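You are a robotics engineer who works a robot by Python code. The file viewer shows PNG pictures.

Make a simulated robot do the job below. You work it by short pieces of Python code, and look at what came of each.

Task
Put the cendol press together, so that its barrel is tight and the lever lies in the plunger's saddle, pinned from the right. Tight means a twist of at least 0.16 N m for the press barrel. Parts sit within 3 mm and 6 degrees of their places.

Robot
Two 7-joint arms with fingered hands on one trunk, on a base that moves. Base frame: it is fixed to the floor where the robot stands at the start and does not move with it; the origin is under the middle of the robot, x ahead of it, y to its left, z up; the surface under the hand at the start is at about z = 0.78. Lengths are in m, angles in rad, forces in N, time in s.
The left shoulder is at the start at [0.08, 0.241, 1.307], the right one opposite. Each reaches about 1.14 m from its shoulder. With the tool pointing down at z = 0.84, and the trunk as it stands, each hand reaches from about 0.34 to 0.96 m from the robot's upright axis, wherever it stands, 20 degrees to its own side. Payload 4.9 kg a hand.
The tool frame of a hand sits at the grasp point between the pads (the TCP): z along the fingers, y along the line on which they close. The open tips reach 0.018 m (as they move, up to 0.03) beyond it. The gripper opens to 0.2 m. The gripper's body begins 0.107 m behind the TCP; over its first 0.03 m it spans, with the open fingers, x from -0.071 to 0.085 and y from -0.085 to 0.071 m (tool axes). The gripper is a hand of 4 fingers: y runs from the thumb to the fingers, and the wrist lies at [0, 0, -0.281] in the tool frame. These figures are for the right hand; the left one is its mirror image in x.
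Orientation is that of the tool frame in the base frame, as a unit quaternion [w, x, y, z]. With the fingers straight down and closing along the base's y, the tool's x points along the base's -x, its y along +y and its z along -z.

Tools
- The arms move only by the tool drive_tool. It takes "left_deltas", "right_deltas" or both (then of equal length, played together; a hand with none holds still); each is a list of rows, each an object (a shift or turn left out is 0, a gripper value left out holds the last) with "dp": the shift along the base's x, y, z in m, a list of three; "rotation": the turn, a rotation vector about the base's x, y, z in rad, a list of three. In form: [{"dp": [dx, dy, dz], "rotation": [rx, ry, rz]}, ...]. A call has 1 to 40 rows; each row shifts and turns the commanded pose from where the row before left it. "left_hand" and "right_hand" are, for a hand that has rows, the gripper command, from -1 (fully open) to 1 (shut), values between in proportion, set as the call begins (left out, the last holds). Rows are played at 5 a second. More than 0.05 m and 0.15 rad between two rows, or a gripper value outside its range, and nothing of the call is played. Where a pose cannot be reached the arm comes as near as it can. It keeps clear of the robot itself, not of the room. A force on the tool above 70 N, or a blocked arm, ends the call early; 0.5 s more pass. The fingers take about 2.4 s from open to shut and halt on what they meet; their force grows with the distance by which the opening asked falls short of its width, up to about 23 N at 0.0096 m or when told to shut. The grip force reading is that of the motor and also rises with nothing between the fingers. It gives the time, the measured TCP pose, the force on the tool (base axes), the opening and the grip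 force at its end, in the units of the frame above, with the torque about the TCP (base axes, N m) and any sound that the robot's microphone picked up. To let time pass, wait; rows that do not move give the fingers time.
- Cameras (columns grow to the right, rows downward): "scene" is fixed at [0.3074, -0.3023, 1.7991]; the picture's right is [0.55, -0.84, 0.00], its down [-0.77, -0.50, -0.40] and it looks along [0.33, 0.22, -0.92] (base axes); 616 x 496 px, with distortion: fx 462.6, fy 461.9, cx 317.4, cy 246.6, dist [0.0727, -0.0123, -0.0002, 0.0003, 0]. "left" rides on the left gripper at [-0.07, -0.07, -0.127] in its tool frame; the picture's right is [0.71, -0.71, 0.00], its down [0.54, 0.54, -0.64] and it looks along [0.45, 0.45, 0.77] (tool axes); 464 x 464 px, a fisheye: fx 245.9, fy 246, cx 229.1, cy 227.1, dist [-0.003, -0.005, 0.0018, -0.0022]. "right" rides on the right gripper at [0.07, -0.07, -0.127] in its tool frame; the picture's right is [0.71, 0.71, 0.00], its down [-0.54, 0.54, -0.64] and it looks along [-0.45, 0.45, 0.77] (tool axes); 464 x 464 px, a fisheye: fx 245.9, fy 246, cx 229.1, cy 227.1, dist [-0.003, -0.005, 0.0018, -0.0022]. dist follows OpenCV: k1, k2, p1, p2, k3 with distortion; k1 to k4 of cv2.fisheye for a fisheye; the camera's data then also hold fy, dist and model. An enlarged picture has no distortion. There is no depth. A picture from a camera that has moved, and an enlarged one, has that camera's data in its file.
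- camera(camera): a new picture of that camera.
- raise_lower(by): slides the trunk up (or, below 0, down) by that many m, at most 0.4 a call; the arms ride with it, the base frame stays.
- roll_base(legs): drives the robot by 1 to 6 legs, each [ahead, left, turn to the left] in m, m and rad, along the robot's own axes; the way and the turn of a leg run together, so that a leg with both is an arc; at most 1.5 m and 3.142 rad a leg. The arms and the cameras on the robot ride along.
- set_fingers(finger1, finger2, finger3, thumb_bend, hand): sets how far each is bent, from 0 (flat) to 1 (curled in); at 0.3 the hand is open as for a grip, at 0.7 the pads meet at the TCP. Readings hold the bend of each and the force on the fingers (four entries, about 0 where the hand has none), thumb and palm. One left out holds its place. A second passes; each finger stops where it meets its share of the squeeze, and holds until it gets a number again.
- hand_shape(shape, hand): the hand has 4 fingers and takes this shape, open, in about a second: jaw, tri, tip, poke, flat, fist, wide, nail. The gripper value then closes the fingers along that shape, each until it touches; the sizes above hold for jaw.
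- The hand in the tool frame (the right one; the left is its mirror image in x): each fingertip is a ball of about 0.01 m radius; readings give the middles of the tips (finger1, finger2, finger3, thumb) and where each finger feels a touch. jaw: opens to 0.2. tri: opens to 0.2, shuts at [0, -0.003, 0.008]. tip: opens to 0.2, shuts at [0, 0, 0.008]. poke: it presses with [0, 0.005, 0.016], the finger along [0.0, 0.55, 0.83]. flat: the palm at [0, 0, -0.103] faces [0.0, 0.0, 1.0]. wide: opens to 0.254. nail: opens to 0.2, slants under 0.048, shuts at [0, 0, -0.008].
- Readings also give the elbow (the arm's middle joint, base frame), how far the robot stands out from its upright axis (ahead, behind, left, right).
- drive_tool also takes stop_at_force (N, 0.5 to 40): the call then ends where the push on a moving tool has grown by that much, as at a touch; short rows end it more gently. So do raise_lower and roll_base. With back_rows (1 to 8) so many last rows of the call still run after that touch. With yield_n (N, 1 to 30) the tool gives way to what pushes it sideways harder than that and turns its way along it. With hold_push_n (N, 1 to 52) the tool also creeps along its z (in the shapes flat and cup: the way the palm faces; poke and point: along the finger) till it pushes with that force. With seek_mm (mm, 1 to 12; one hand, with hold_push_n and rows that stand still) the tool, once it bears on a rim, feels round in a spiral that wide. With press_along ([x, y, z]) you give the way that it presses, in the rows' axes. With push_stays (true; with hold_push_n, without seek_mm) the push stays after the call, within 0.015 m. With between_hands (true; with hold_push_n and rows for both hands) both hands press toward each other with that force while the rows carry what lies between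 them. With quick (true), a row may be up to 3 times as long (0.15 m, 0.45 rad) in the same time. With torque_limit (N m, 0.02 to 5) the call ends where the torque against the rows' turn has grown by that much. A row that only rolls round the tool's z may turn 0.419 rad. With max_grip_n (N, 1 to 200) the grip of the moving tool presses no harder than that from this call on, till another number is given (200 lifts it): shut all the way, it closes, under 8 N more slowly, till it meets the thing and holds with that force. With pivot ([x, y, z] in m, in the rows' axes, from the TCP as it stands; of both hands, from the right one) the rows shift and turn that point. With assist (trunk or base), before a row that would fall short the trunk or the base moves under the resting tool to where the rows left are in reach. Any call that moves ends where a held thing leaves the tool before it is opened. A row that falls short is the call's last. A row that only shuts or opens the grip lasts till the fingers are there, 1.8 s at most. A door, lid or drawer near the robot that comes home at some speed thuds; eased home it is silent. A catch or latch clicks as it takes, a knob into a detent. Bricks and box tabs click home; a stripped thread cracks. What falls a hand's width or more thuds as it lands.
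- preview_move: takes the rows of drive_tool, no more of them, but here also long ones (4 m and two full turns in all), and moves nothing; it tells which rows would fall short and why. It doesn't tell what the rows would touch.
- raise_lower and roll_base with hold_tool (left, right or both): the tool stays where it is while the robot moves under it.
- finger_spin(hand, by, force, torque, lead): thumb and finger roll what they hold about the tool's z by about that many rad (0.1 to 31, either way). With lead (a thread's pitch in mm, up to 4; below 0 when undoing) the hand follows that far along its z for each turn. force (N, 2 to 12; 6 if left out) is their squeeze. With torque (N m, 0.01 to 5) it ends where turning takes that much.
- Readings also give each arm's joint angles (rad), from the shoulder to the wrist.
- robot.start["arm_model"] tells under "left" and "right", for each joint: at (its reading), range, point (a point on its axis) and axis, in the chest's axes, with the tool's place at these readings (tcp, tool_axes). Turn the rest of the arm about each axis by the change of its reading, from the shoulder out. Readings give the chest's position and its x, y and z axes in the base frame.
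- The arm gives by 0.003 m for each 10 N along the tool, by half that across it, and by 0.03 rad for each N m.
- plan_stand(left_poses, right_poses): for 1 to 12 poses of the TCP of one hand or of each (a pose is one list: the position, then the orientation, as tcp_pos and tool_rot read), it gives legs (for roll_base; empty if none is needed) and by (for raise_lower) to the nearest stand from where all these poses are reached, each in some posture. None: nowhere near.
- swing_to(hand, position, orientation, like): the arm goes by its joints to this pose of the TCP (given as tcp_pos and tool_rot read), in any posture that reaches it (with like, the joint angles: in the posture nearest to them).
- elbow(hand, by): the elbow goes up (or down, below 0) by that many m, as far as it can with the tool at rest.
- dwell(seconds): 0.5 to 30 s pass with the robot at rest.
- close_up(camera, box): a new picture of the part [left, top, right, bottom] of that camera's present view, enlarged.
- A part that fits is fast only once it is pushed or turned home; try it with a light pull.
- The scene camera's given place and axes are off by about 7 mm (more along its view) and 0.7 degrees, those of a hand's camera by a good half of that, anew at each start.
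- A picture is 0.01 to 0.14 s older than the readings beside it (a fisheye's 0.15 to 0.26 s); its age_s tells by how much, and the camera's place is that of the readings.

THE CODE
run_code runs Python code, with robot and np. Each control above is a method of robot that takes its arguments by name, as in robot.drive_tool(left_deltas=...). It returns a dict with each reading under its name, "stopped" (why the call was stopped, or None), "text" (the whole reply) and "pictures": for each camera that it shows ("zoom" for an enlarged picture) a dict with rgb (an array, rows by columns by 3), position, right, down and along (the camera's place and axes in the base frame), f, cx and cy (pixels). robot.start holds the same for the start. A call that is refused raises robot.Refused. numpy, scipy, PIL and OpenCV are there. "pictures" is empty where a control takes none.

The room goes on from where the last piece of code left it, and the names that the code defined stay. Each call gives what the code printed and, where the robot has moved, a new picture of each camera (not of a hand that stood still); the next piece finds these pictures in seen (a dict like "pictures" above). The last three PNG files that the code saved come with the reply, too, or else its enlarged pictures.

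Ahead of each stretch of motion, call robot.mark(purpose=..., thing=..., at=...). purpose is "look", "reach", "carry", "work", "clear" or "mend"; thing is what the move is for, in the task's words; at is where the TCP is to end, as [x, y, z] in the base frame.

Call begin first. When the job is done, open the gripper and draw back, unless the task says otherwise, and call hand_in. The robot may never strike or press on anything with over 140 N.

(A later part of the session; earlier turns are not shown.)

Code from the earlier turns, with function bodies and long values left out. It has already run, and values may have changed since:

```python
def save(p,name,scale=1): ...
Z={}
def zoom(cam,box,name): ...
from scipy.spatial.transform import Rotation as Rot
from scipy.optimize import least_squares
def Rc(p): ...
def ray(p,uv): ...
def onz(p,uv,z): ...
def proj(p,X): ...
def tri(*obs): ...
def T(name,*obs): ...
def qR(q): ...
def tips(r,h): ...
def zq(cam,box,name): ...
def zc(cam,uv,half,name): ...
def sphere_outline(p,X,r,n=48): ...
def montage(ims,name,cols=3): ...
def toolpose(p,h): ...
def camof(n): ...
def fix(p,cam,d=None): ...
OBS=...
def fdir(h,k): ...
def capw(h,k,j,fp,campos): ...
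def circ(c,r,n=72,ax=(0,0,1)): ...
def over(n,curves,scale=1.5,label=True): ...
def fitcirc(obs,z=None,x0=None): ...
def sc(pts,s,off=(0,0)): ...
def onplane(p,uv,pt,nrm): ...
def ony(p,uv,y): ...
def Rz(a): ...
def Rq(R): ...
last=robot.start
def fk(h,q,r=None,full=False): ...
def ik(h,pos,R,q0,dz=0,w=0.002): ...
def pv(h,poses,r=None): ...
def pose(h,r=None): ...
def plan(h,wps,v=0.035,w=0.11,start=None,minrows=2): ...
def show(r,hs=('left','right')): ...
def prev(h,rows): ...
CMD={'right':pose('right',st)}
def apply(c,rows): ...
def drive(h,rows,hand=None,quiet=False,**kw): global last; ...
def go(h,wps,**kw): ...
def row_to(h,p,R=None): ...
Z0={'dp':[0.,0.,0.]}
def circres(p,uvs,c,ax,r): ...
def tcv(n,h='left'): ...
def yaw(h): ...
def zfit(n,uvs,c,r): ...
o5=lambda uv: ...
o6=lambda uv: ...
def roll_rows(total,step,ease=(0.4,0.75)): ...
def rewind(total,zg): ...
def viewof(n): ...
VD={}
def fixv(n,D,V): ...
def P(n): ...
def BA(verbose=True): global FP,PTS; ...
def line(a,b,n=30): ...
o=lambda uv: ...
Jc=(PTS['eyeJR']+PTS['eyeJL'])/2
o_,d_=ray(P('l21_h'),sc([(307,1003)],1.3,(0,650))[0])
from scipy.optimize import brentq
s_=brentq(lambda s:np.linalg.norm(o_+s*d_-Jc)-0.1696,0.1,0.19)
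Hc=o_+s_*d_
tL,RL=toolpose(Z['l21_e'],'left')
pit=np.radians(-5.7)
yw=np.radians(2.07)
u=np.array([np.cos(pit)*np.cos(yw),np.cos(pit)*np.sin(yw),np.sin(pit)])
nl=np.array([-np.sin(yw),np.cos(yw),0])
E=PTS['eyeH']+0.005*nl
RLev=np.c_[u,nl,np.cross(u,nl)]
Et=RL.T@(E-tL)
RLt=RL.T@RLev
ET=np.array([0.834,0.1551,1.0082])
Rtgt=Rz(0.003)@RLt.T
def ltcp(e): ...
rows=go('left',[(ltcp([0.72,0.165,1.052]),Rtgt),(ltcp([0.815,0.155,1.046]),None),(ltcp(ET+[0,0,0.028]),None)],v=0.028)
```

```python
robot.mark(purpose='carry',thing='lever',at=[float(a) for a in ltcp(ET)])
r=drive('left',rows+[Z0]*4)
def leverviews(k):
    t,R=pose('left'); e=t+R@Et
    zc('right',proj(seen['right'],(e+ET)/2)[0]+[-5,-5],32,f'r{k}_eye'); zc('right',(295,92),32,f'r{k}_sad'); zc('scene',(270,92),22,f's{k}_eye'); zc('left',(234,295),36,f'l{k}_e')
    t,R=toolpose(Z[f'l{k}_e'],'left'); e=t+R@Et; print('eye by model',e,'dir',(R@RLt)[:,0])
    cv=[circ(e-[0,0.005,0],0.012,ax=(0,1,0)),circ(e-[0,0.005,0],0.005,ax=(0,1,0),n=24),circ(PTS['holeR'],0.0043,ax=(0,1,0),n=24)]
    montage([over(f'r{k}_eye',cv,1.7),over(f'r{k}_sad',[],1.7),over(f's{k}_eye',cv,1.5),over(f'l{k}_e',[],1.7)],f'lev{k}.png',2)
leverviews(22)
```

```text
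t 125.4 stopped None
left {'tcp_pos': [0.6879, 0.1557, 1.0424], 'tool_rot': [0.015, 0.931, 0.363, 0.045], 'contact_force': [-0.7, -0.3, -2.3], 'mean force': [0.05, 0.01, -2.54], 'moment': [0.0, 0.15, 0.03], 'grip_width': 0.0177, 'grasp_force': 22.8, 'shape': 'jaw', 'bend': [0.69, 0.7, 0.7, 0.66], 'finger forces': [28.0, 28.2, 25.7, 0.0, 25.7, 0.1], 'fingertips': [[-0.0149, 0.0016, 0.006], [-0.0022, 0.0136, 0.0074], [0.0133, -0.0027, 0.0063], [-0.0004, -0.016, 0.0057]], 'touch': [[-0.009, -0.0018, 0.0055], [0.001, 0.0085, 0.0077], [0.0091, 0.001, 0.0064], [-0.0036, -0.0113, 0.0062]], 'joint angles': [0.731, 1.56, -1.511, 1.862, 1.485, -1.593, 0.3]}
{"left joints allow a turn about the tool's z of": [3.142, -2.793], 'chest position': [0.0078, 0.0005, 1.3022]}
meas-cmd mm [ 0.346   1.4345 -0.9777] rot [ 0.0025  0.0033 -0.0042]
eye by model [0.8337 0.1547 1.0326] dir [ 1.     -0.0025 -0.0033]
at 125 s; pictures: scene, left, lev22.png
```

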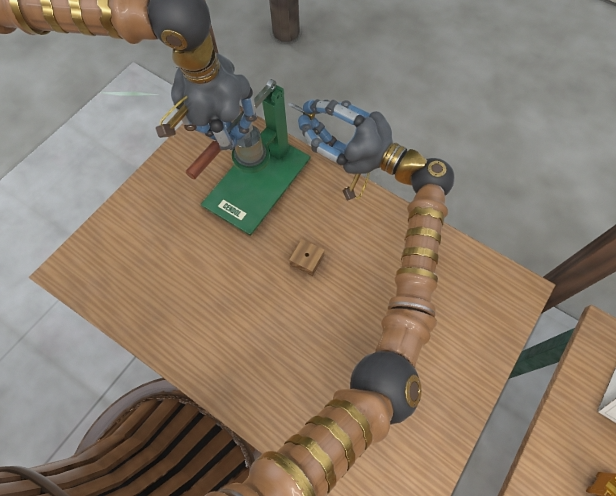

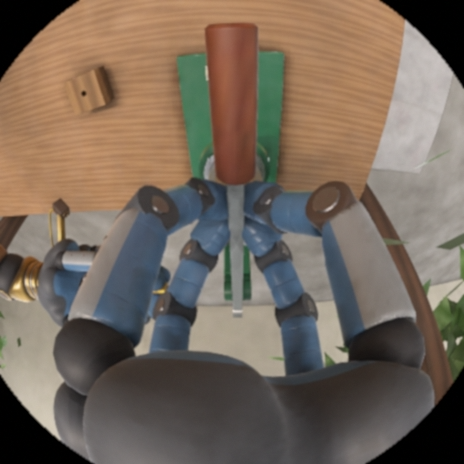

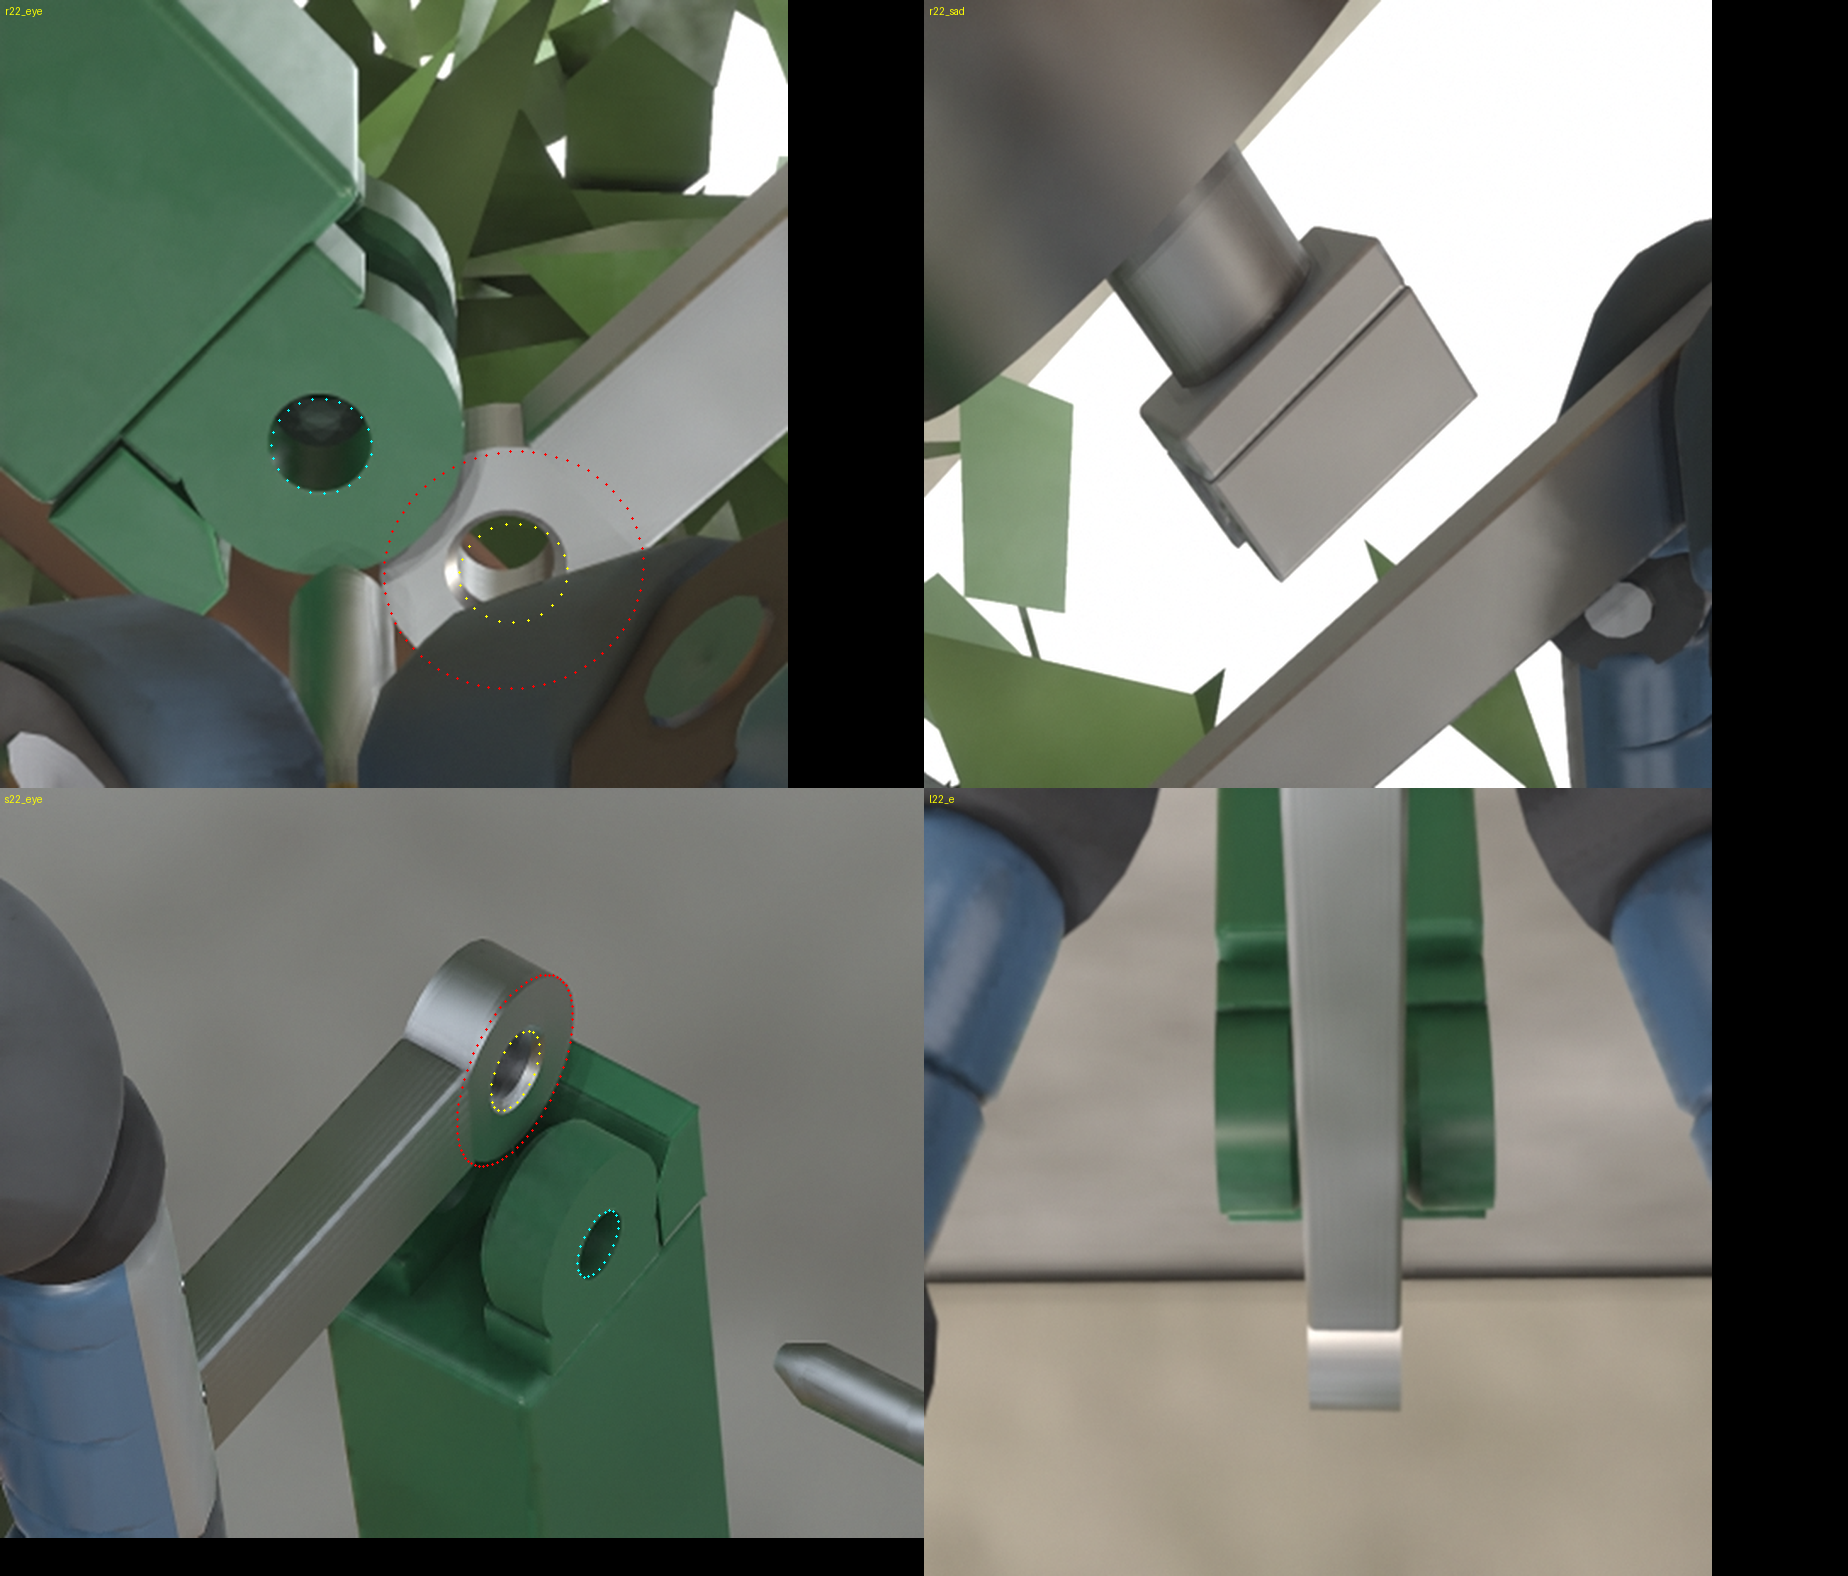

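```python
for uv in [(1200,778),(1670,355)]: print(ony(P('r22_sad'),sc([uv],1.7,(924,0))[0],0.150))
print(ony(P('r22_eye'),sc([(531,445)],1.7)[0],0.150), ony(P('r22_eye'),sc([(507,567)],1.7)[0],0.150))
pre=CMD['left']
rows=[{'dp':[0,0.0002,-0.004]}]+[{'dp':[0,0,-0.004]}]*4+[{'dp':[0,0,-0.002]}]*4
r=drive('left',rows,stop_at_force=3.0)
leverviews(23)
```

```text
[0.7636 0.15   1.0254]
[0.7048 0.15   1.026 ]
[0.824  0.15   1.0246] [0.8338 0.15   1.0318]
t 127.7 stopped None
left {'tcp_pos': [0.6873, 0.1545, 1.0156], 'tool_rot': [0.016, 0.931, 0.362, 0.046], 'contact_force': [0.5, -0.6, -2.0], 'moment': [0.0, 0.09, 0.04], 'grip_width': 0.0177, 'grasp_force': 23.0, 'shape': 'jaw', 'bend': [0.69, 0.7, 0.7, 0.66], 'finger forces': [28.0, 28.2, 26.7, 0.0, 25.0, 0.1], 'fingertips': [[-0.0149, 0.0016, 0.006], [-0.0022, 0.0136, 0.0074], [0.0135, -0.0039, 0.0067], [-0.0004, -0.016, 0.0057]], 'touch': [[-0.0093, -0.0023, 0.006], [0.001, 0.0078, 0.0067], [0.0091, 0.0013, 0.0064], [-0.0044, -0.0105, 0.0063]], 'joint angles': [0.731, 1.525, -1.541, 1.866, 1.442, -1.573, 0.304]}
{"left joints allow a turn about the tool's z of": [3.316, -2.793], 'chest position': [0.0076, 0.0007, 1.3022]}
meas-cmd mm [-0.254   0.0345  0.2223] rot [ 0.0015  0.0007 -0.0061]
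eye by model [0.8337 0.1539 1.0079] dir [ 1.     -0.001  -0.0008]
at 128 s; pictures: scene, left, lev23.png
```

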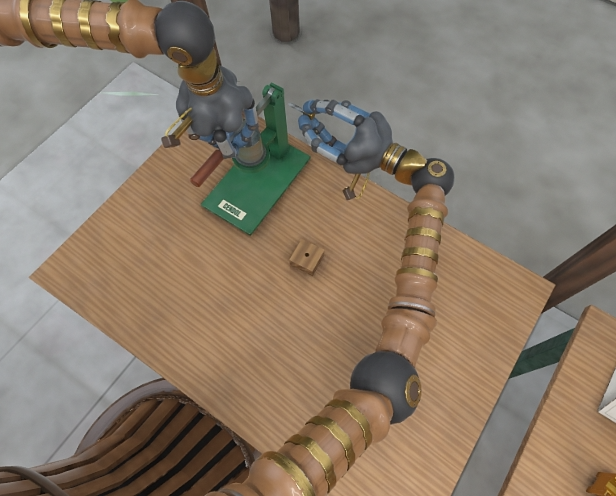

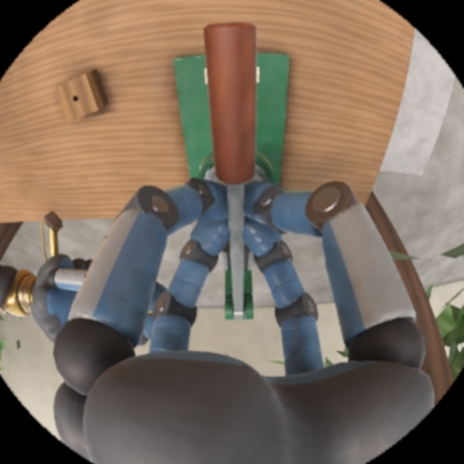

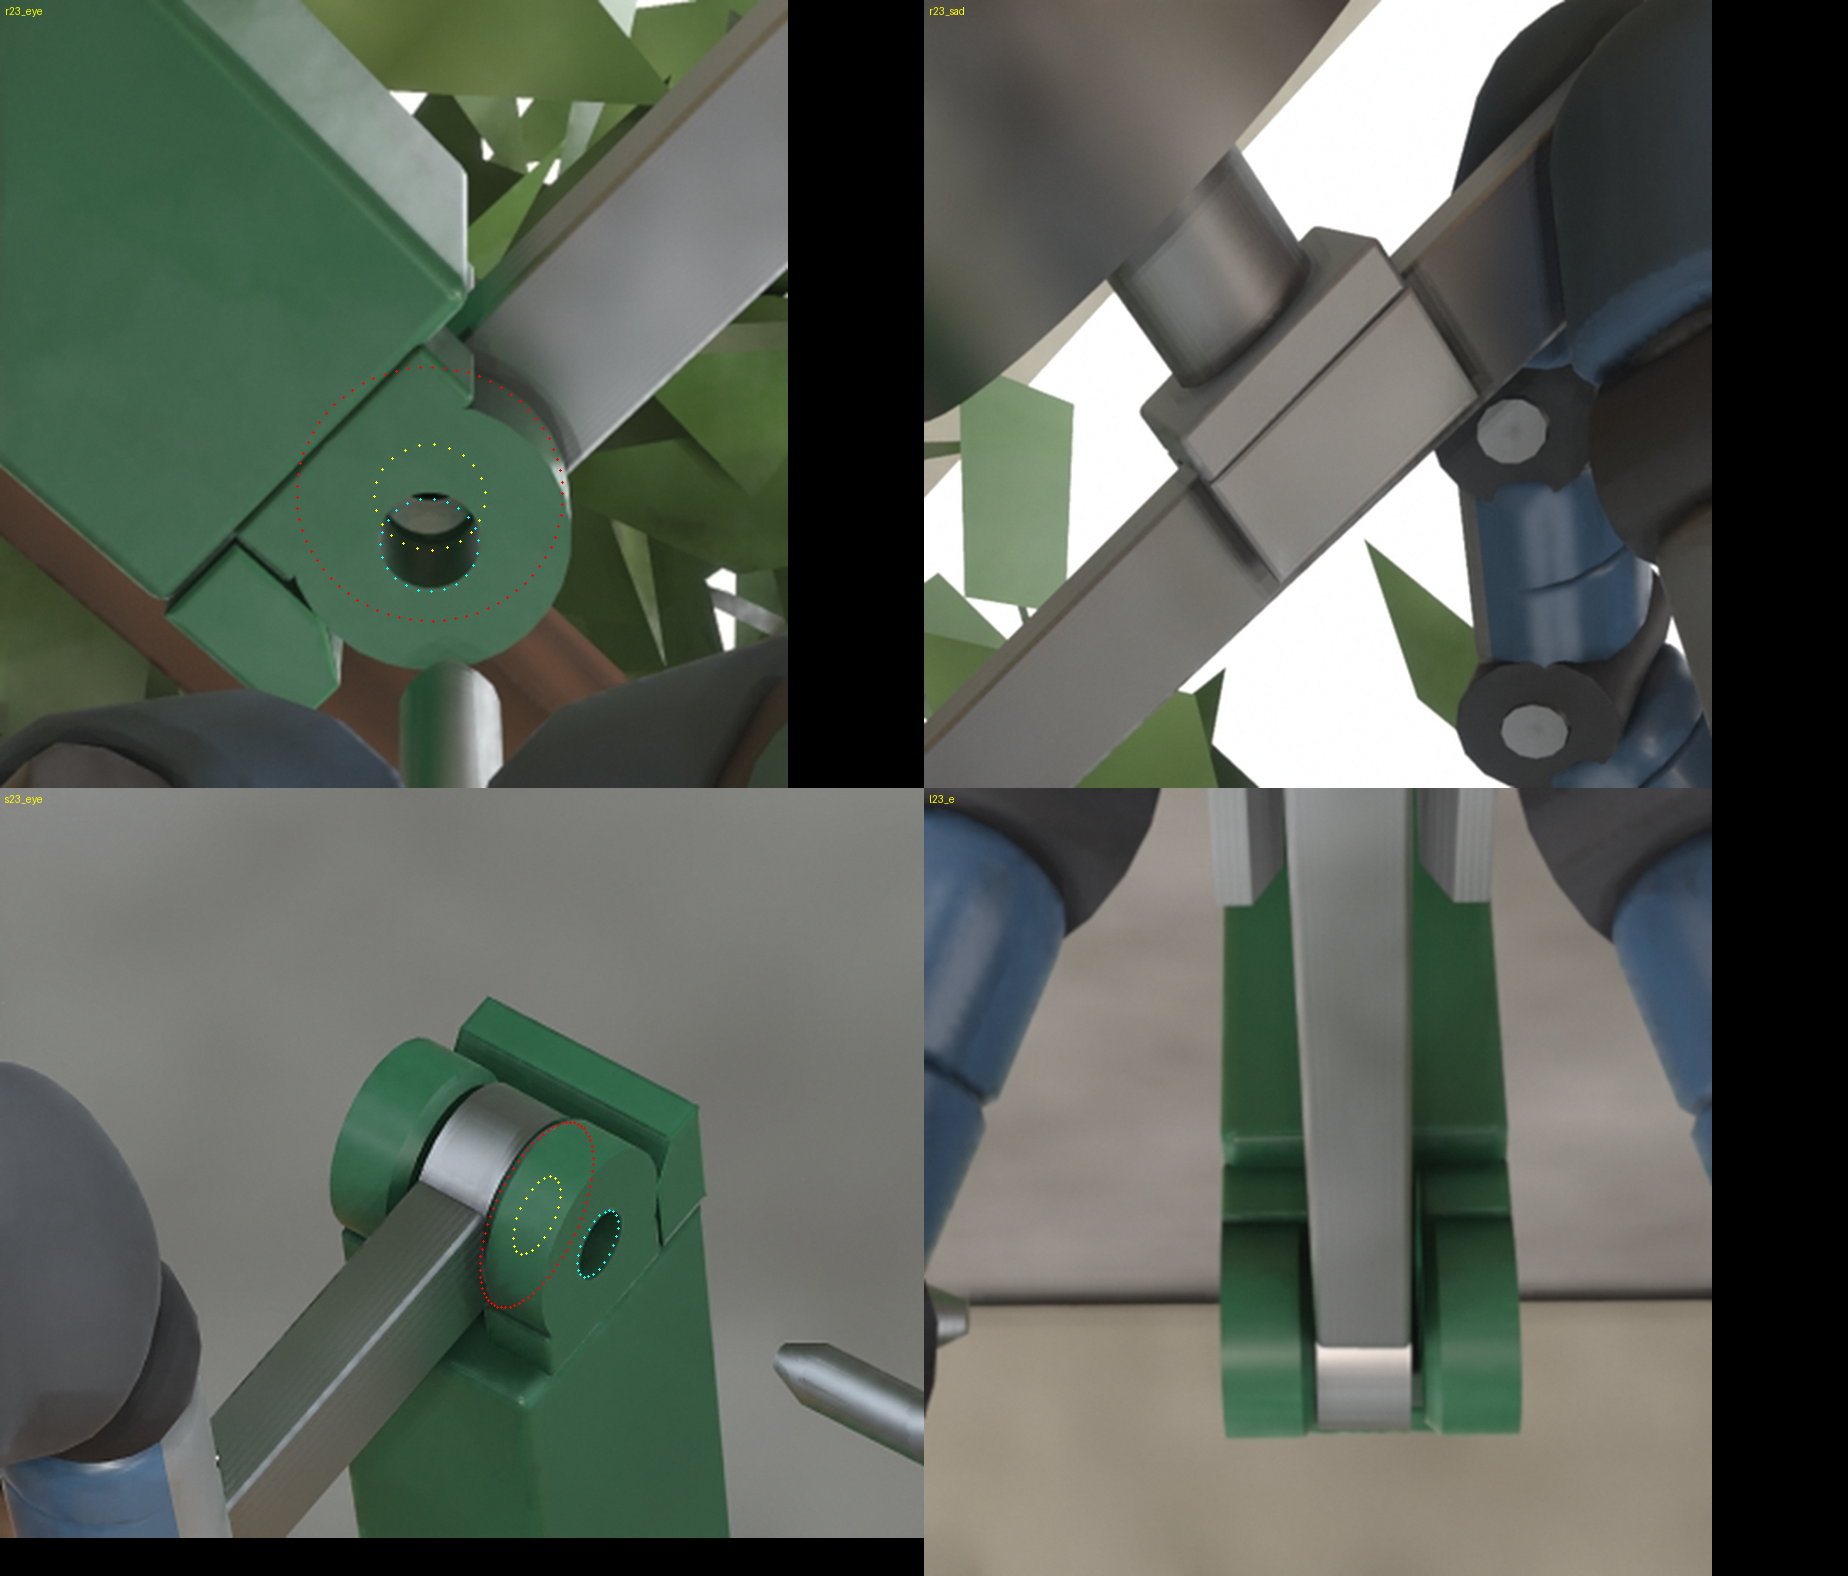

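```python
zc('scene',(298,109),16,'s24_pin'); zc('right',(227,178),20,'r24_pin'); zc('right',(228,212),22,'r24_head'); zc('left',(175,305),34,'l24_pin')
t,R=toolpose(Z['r24_pin'],'right'); print(t,R)
cv=[circ(t+R@[0,0,z],rr,ax=R[:,2],n=40) for z,rr in[(0.0005,0.009),(0.0205,0.009),(0.054,0.004),(0.060,0.0015)]]
montage([over('s24_pin',cv,1.5),over('r24_pin',cv,1.7),over('r24_head',cv,1.7),over('l24_pin',cv,1.7)],'j.png',2)
```

```text
[0.8326 0.0514 1.009 ] [[-1.      0.0053 -0.0024]
 [-0.0023  0.0062  1.    ]
 [ 0.0053  1.     -0.0062]]
at 128 s; pictures: j.png
```

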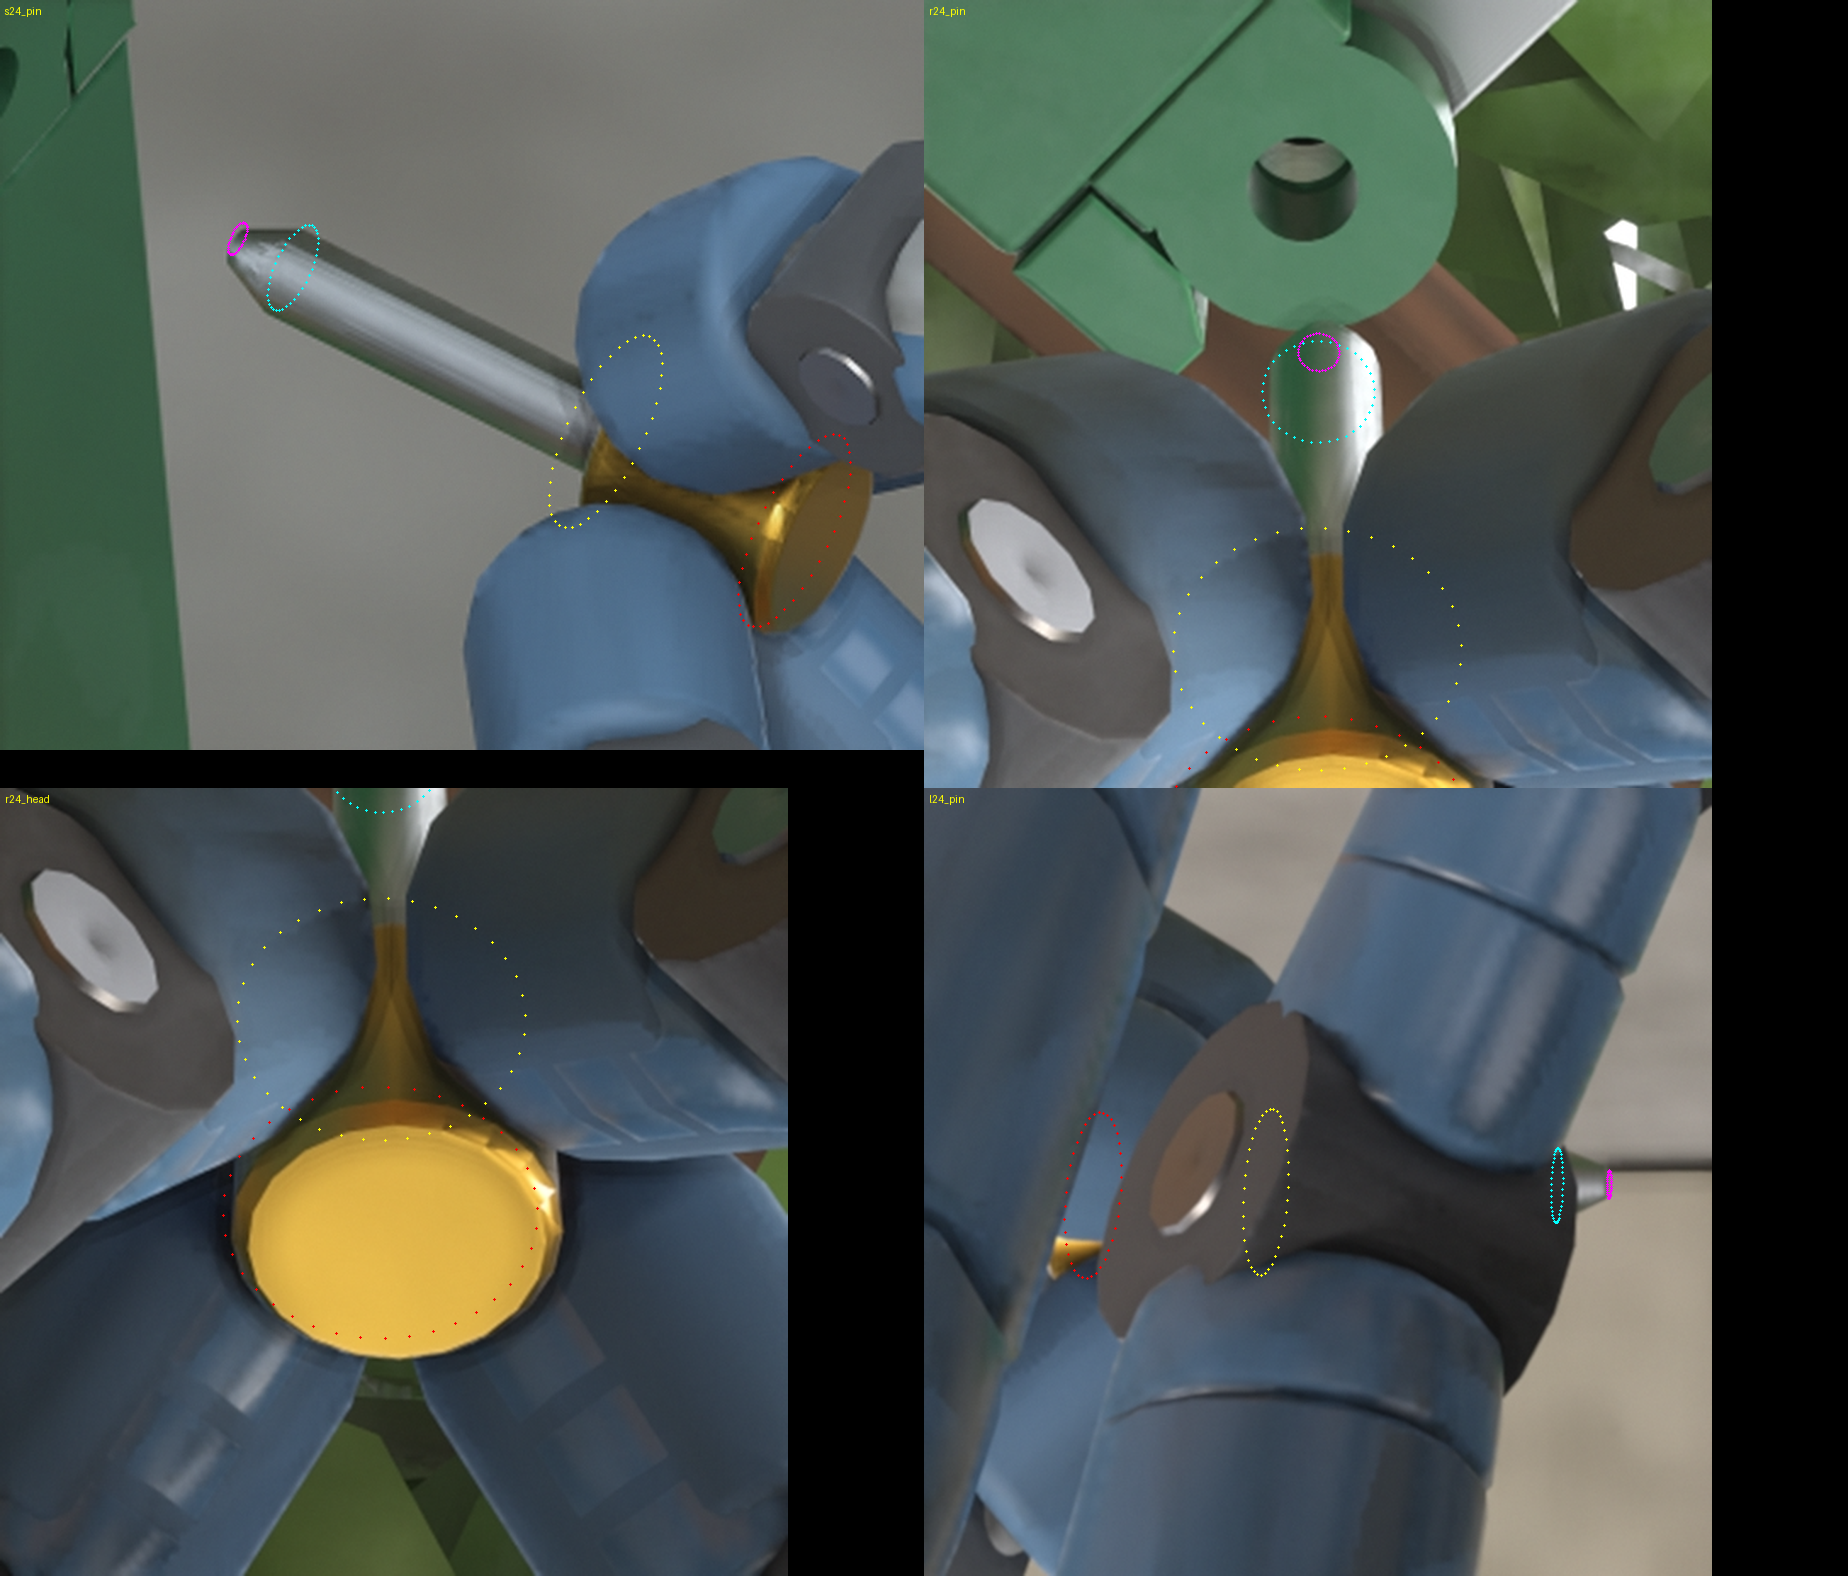

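```python
VD['right24']=VD['right21']
sil=[('s24_pin',sc([(315,232),(450,300),(575,365),(268,313),(420,391),(575,468)],1.5)),('r24_pin',sc([(1269,400),(1270,425),(1381,390),(1383,420)],1.7,(924,0)))]
Htop=tri((P('s24_pin'),sc([(822,548)],1.5)[0]),(P('r24_head'),sc([(398,1240)],1.7,(0,788))[0])); print('head top',Htop)
Tip=tri((P('s24_pin'),sc([(236,246)],1.5)[0]),(P('l24_pin'),sc([(1608,1184)],1.7,(924,788))[0])); print('tip',Tip)
def res(x):
    T=np.array([x[0],0.111,x[1]]);d=np.array([x[2],1,x[3]]);d/=np.linalg.norm(d);r=[]
    for n,uvs in sil:
        for uv in uvs:
            o,v=ray(P(n),uv); c=np.cross(v,d); r.append(abs((o-T)@c)/np.linalg.norm(c)-x[4])
    for n,uv in [('r24_head',sc([(398,1240)],1.7,(0,788))[0]),('s24_pin',sc([(822,548)],1.5)[0])]:
        o,v=ray(P(n),uv); c=np.cross(v,d); r.append((o-T)@c/np.linalg.norm(c))
    return np.array(r)*1000
s=least_squares(res,[0.8325,1.0085,0,0,0.004],x_scale=[1e-3,1e-3,1e-2,1e-2,1e-3]); print(s.x,s.fun)
print('hole from right',ony(P('r24_pin'),sc([(1303,189)],1.7,(924,0))[0],0.1399),PTS['holeR'])
```

```text
head top (array([0.8318, 0.0488, 1.0096]), array([0.0002, 0.0002]))
tip (array([0.8318, 0.1112, 1.0088]), array([0.0002, 0.0002]))
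[ 0.8319  1.0088 -0.0009 -0.0179  0.004 ] [-0.0203  0.1064  0.0675  0.1307  0.0672 -0.1912  0.0032 -0.0852 -0.0586 -0.0198 -0.0056 -0.1533]
hole from right [0.8338 0.1399 1.0081] [0.834  0.1399 1.0082]
at 128 s; pictures: none, as the robot has not moved
```

```python
tR,RR_=toolpose(Z['r24_pin'],'right')
TIPt=RR_.T@(np.array([0.8319,0.1112,1.0088])-tR); AXt=RR_.T@np.array([-0.001,1,-0.017])
dR=Rot.from_rotvec([0.016,0,0.002]).as_matrix()
newp=np.array([0.8339,0.1355,1.0081])-dR@RR_@TIPt
dp=newp-tR; print(dp)
robot.mark(purpose='work',thing='pin',at=[float(newp[0]),0.1215,float(newp[2])])
rows=go('right',[(CMD['right'][0]+dp,dR@CMD['right'][1])],v=0.009)
r=drive('right',rows+[Z0]*2)
def pinviews(k):
    zc('scene',(284,102),16,f's{k}_pin'); zc('right',(227,180),20,f'r{k}_pin'); zc('left',(222,305),30,f'l{k}_pin')
    t,R=toolpose(Z[f'r{k}_pin'],'right'); tp=t+R@TIPt; ax=R@AXt; print('tip by model',tp,ax)
    cv=[circ(tp,0.0015,ax=ax,n=20),circ(tp-0.006*ax,0.004,ax=ax,n=30),circ(PTS['holeR'],0.0043,ax=(0,1,0),n=30)]
    montage([over(f's{k}_pin',cv,1.3),over(f'r{k}_pin',cv,1.4),over(f'l{k}_pin',cv,1.4)],f'pin{k}.png',2)
pinviews(25)
```

```text
[ 0.0021  0.0243 -0.0017]
t 129.6 stopped None
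right {'tcp_pos': [0.8343, 0.0745, 1.0052], 'tool_rot': [-0.001, -0.002, 0.703, 0.711], 'contact_force': [-0.7, -1.0, -0.6], 'mean force': [-0.07, -0.46, -0.65], 'moment': [-0.02, -0.01, 0.02], 'grip_width': 0.0124, 'grasp_force': 13.8, 'shape': 'jaw', 'bend': [0.68, 0.67, 0.68, 0.68], 'finger forces': [12.2, 14.1, 12.4, 0.1, 15.0, 0.1], 'fingertips': [[0.0164, 0.0001, 0.0067], [0.0002, 0.0164, 0.0084], [-0.0162, -0.0004, 0.0085], [0.0, -0.0153, 0.0076]], 'touch': [[0.0097, -0.0001, 0.0066], [-0.0002, 0.01, 0.0082], [-0.0092, 0.001, 0.0084], [0.0006, -0.0079, 0.0081]], 'joint angles': [0.335, 0.895, -0.934, 0.929, 2.262, -1.21, -1.587]}
{"right joints allow a turn about the tool's z of": [4.712, -1.396], 'chest position': [0.0077, 0.0008, 1.3022]}
meas-cmd mm [-1.8196  0.1949 -1.6431] rot [-0.0047 -0.0014 -0.0008]
tip by model [0.8349 0.1355 1.0073] [-0.0017  1.0001  0.    ]
at 130 s; pictures: scene, right, pin25.png
```

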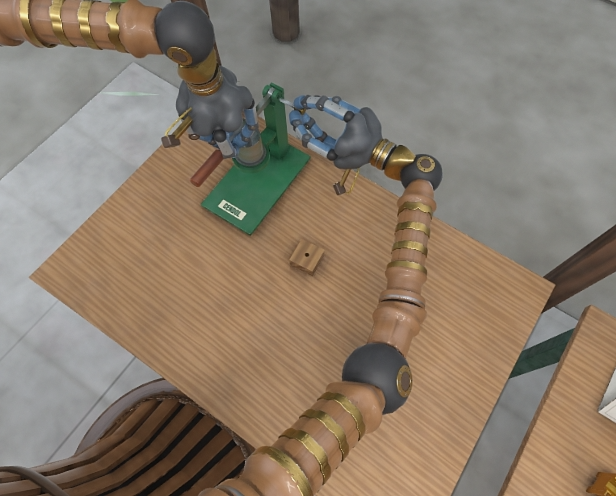

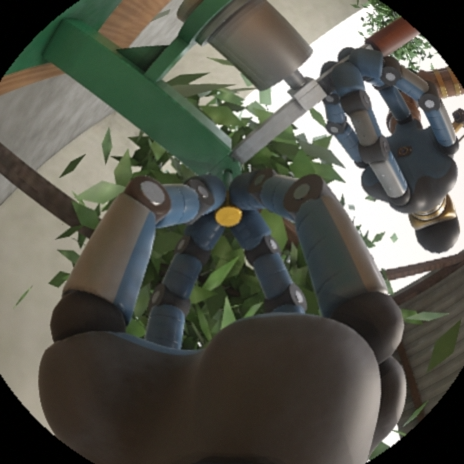

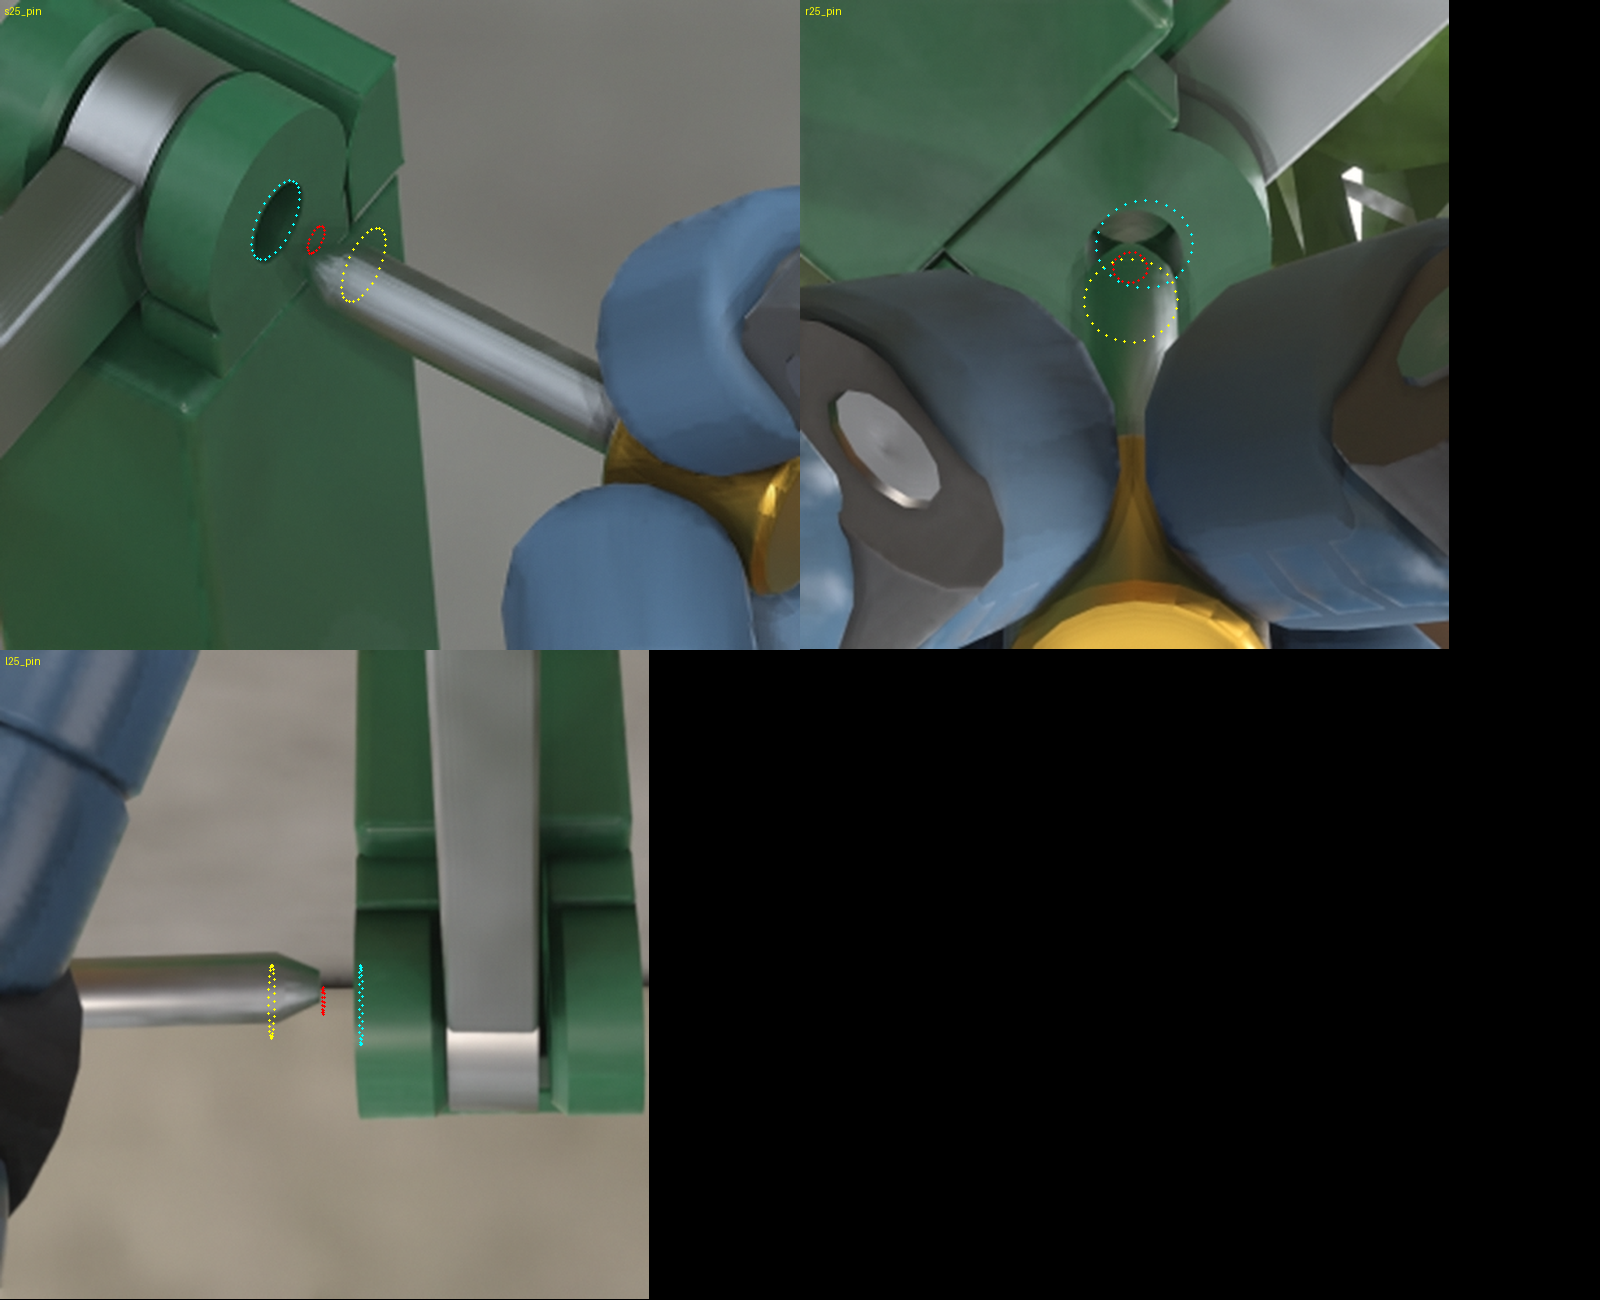

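```python
r=robot.dwell(seconds=0.8); last={**last,**r}; show(r)
pinviews(26)
```

```text
t 130.4 stopped None
left {'tcp_pos': [0.6874, 0.1546, 1.0156], 'tool_rot': [0.016, 0.931, 0.362, 0.046], 'contact_force': [0.3, 0.1, -2.4], 'mean force': [-0.01, 0.39, -2.05], 'moment': [0.0, 0.1, 0.03], 'grip_width': 0.0177, 'grasp_force': 22.7, 'shape': 'jaw', 'bend': [0.69, 0.7, 0.7, 0.66], 'finger forces': [27.9, 28.3, 26.5, 0.0, 25.1, 0.1], 'fingertips': [[-0.0149, 0.0016, 0.006], [-0.0022, 0.0136, 0.0074], [0.0135, -0.0039, 0.0067], [-0.0004, -0.016, 0.0057]], 'touch': [[-0.0094, -0.0025, 0.005], [0.001, 0.0078, 0.0067], [0.0091, 0.0009, 0.006], [-0.0039, -0.0113, 0.0056]], 'joint angles': [0.731, 1.525, -1.541, 1.866, 1.442, -1.573, 0.304]}
right {'tcp_pos': [0.8343, 0.0745, 1.0052], 'tool_rot': [-0.001, -0.002, 0.703, 0.711], 'contact_force': [0.5, 1.1, -0.4], 'mean force': [-0.23, -0.09, -0.51], 'moment': [0.0, -0.04, 0.01], 'grip_width': 0.0132, 'grasp_force': 13.7, 'shape': 'jaw', 'bend': [0.68, 0.67, 0.68, 0.68], 'finger forces': [12.3, 14.7, 13.1, 0.1, 13.9, 0.1], 'fingertips': [[0.0164, 0.0001, 0.0067], [0.0002, 0.0164, 0.0084], [-0.0162, -0.0004, 0.0085], [0.0, -0.0153, 0.0076]], 'touch': [[0.009, -0.0008, 0.0067], [0.0002, 0.0098, 0.0085], [-0.0088, 0.0012, 0.0086], [-0.0012, -0.0083, 0.0078]], 'joint angles': [0.335, 0.895, -0.934, 0.929, 2.262, -1.21, -1.587]}
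{'chest position': [0.0077, 0.0008, 1.3022]}
tip by model [0.8349 0.1354 1.0073] [-0.0017  1.0001  0.0001]
at 130 s; pictures: scene, pin26.png
```

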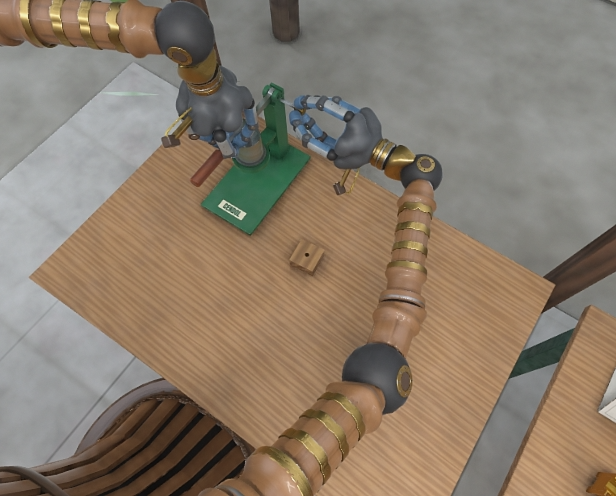

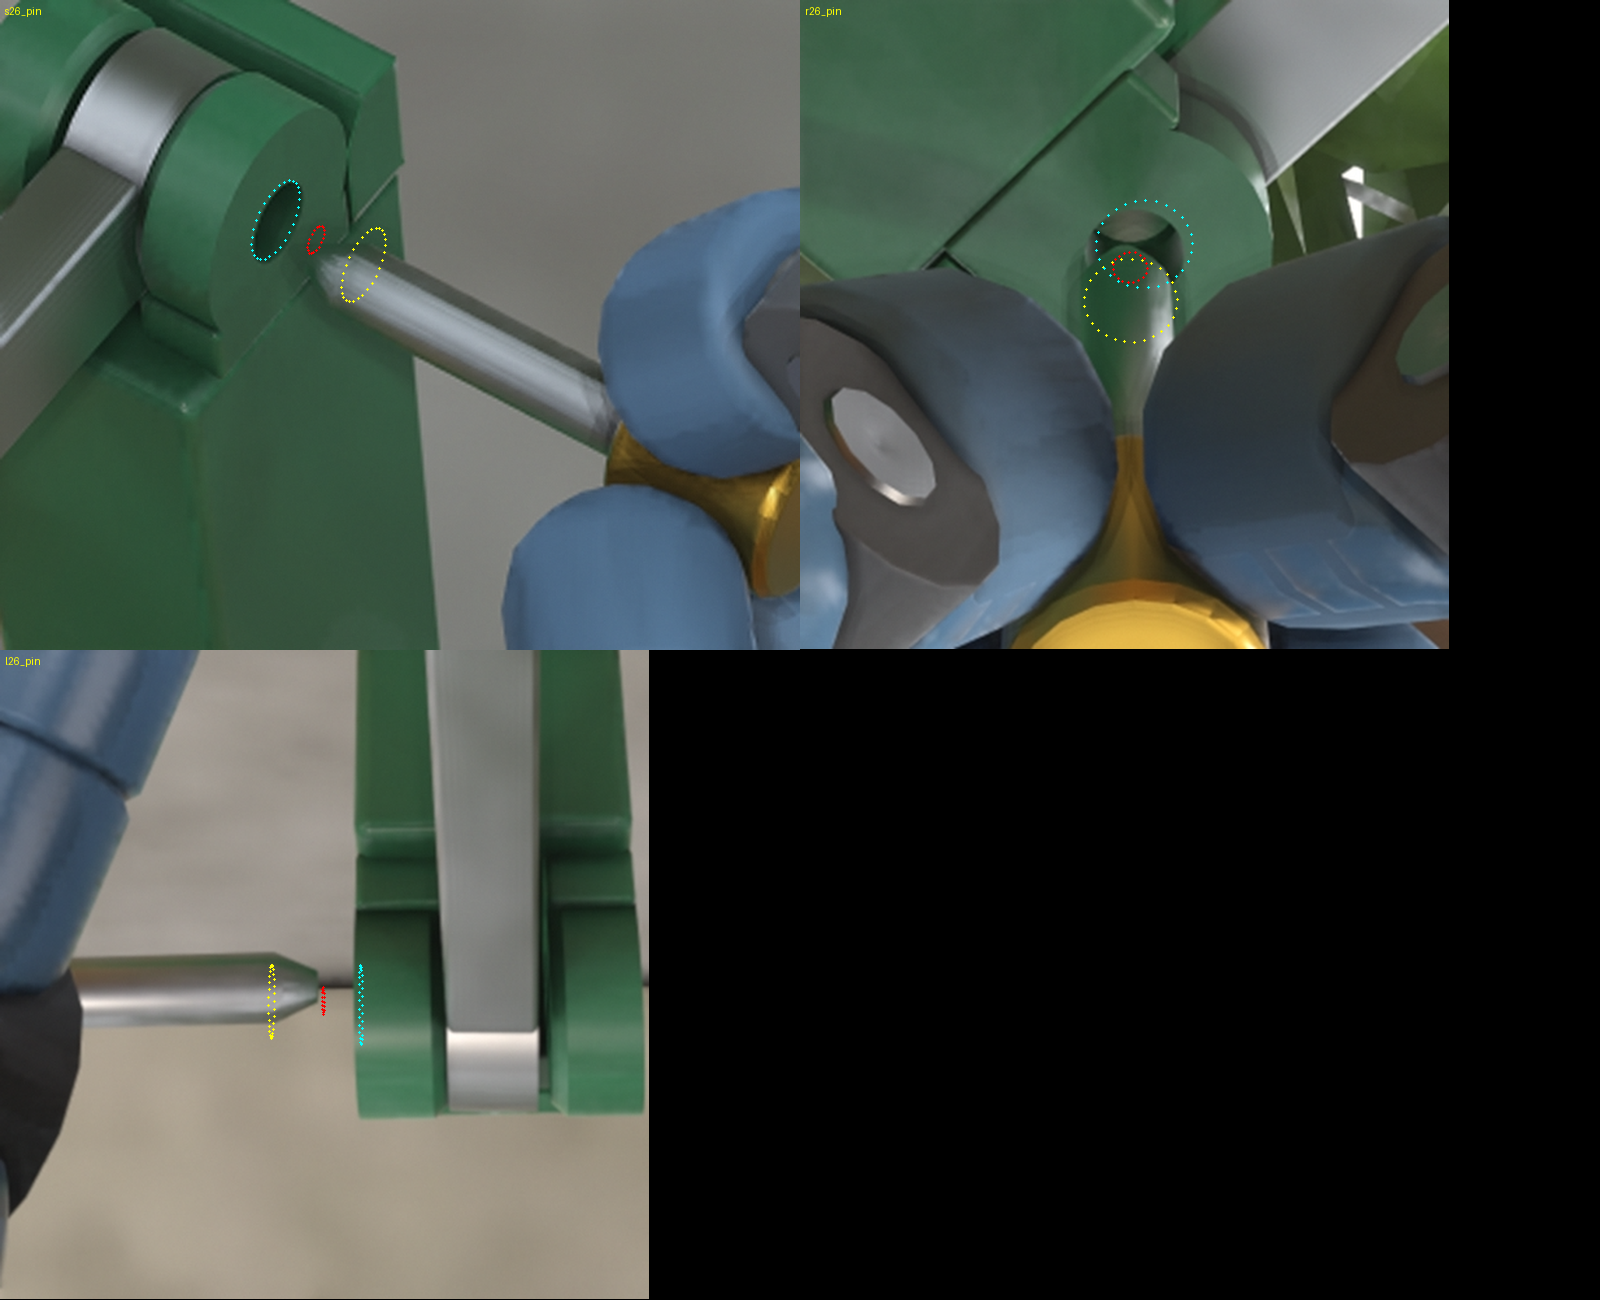

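```python
p=P('l26_pin'); up=lambda X:(proj(p,X)+.5)*1.4-.5+[0,650]
print('junction',up([[0.825,0.1495,1.0161],[0.825,0.1595,1.0161]]),'eye far',up(circ([0.834,0.1545,1.0081],0.012,ax=(0,1,0)))[:,1].max(),'col edge',up([[0.816,0.14,0.9957],[0.822,0.14,0.996]]))
sil=[('s26_pin',sc([(385,250),(500,308),(600,360),(335,305),(470,380),(605,453)],1.3)),('l26_pin',sc([(80,958),(180,955),(270,953),(90,1028),(180,1026),(270,1023)],1.4,(0,650)))]
def res(x):
    T=np.array([x[0],0.135,x[1]]);d=np.array([x[2],1,x[3]]);d/=np.linalg.norm(d);r=[]
    for n,uvs in sil:
        for uv in uvs:
            o,v=ray(P(n),uv); c=np.cross(v,d); r.append(abs((o-T)@c)/np.linalg.norm(c)-x[4])
    return np.array(r)*1000
s=least_squares(res,[0.834,1.006,0,0,0.004],x_scale=[1e-3,1e-3,1e-2,1e-2,1e-3]); print(s.x,s.fun)
print('hole seen from right',ony(P('r26_pin'),sc([(1135,254)],1.4,(800,0))[0],0.1399))
```

```text
junction [[ 443.7878 1036.0071]
 [ 534.7244 1034.9057]] eye far 1114.278788281973 col edge [[356.5856 828.0922]
 [358.9869 856.5022]]
[ 0.8344  1.0058  0.0168 -0.0232  0.0039] [-0.2422  0.0447  0.1545 -0.201   0.0446  0.1115  0.0104  0.0418 -0.0075  0.0016  0.0507 -0.0092]
hole seen from right [0.8353 0.1399 1.0083]
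at 130 s; pictures: none, as the robot has not moved
```

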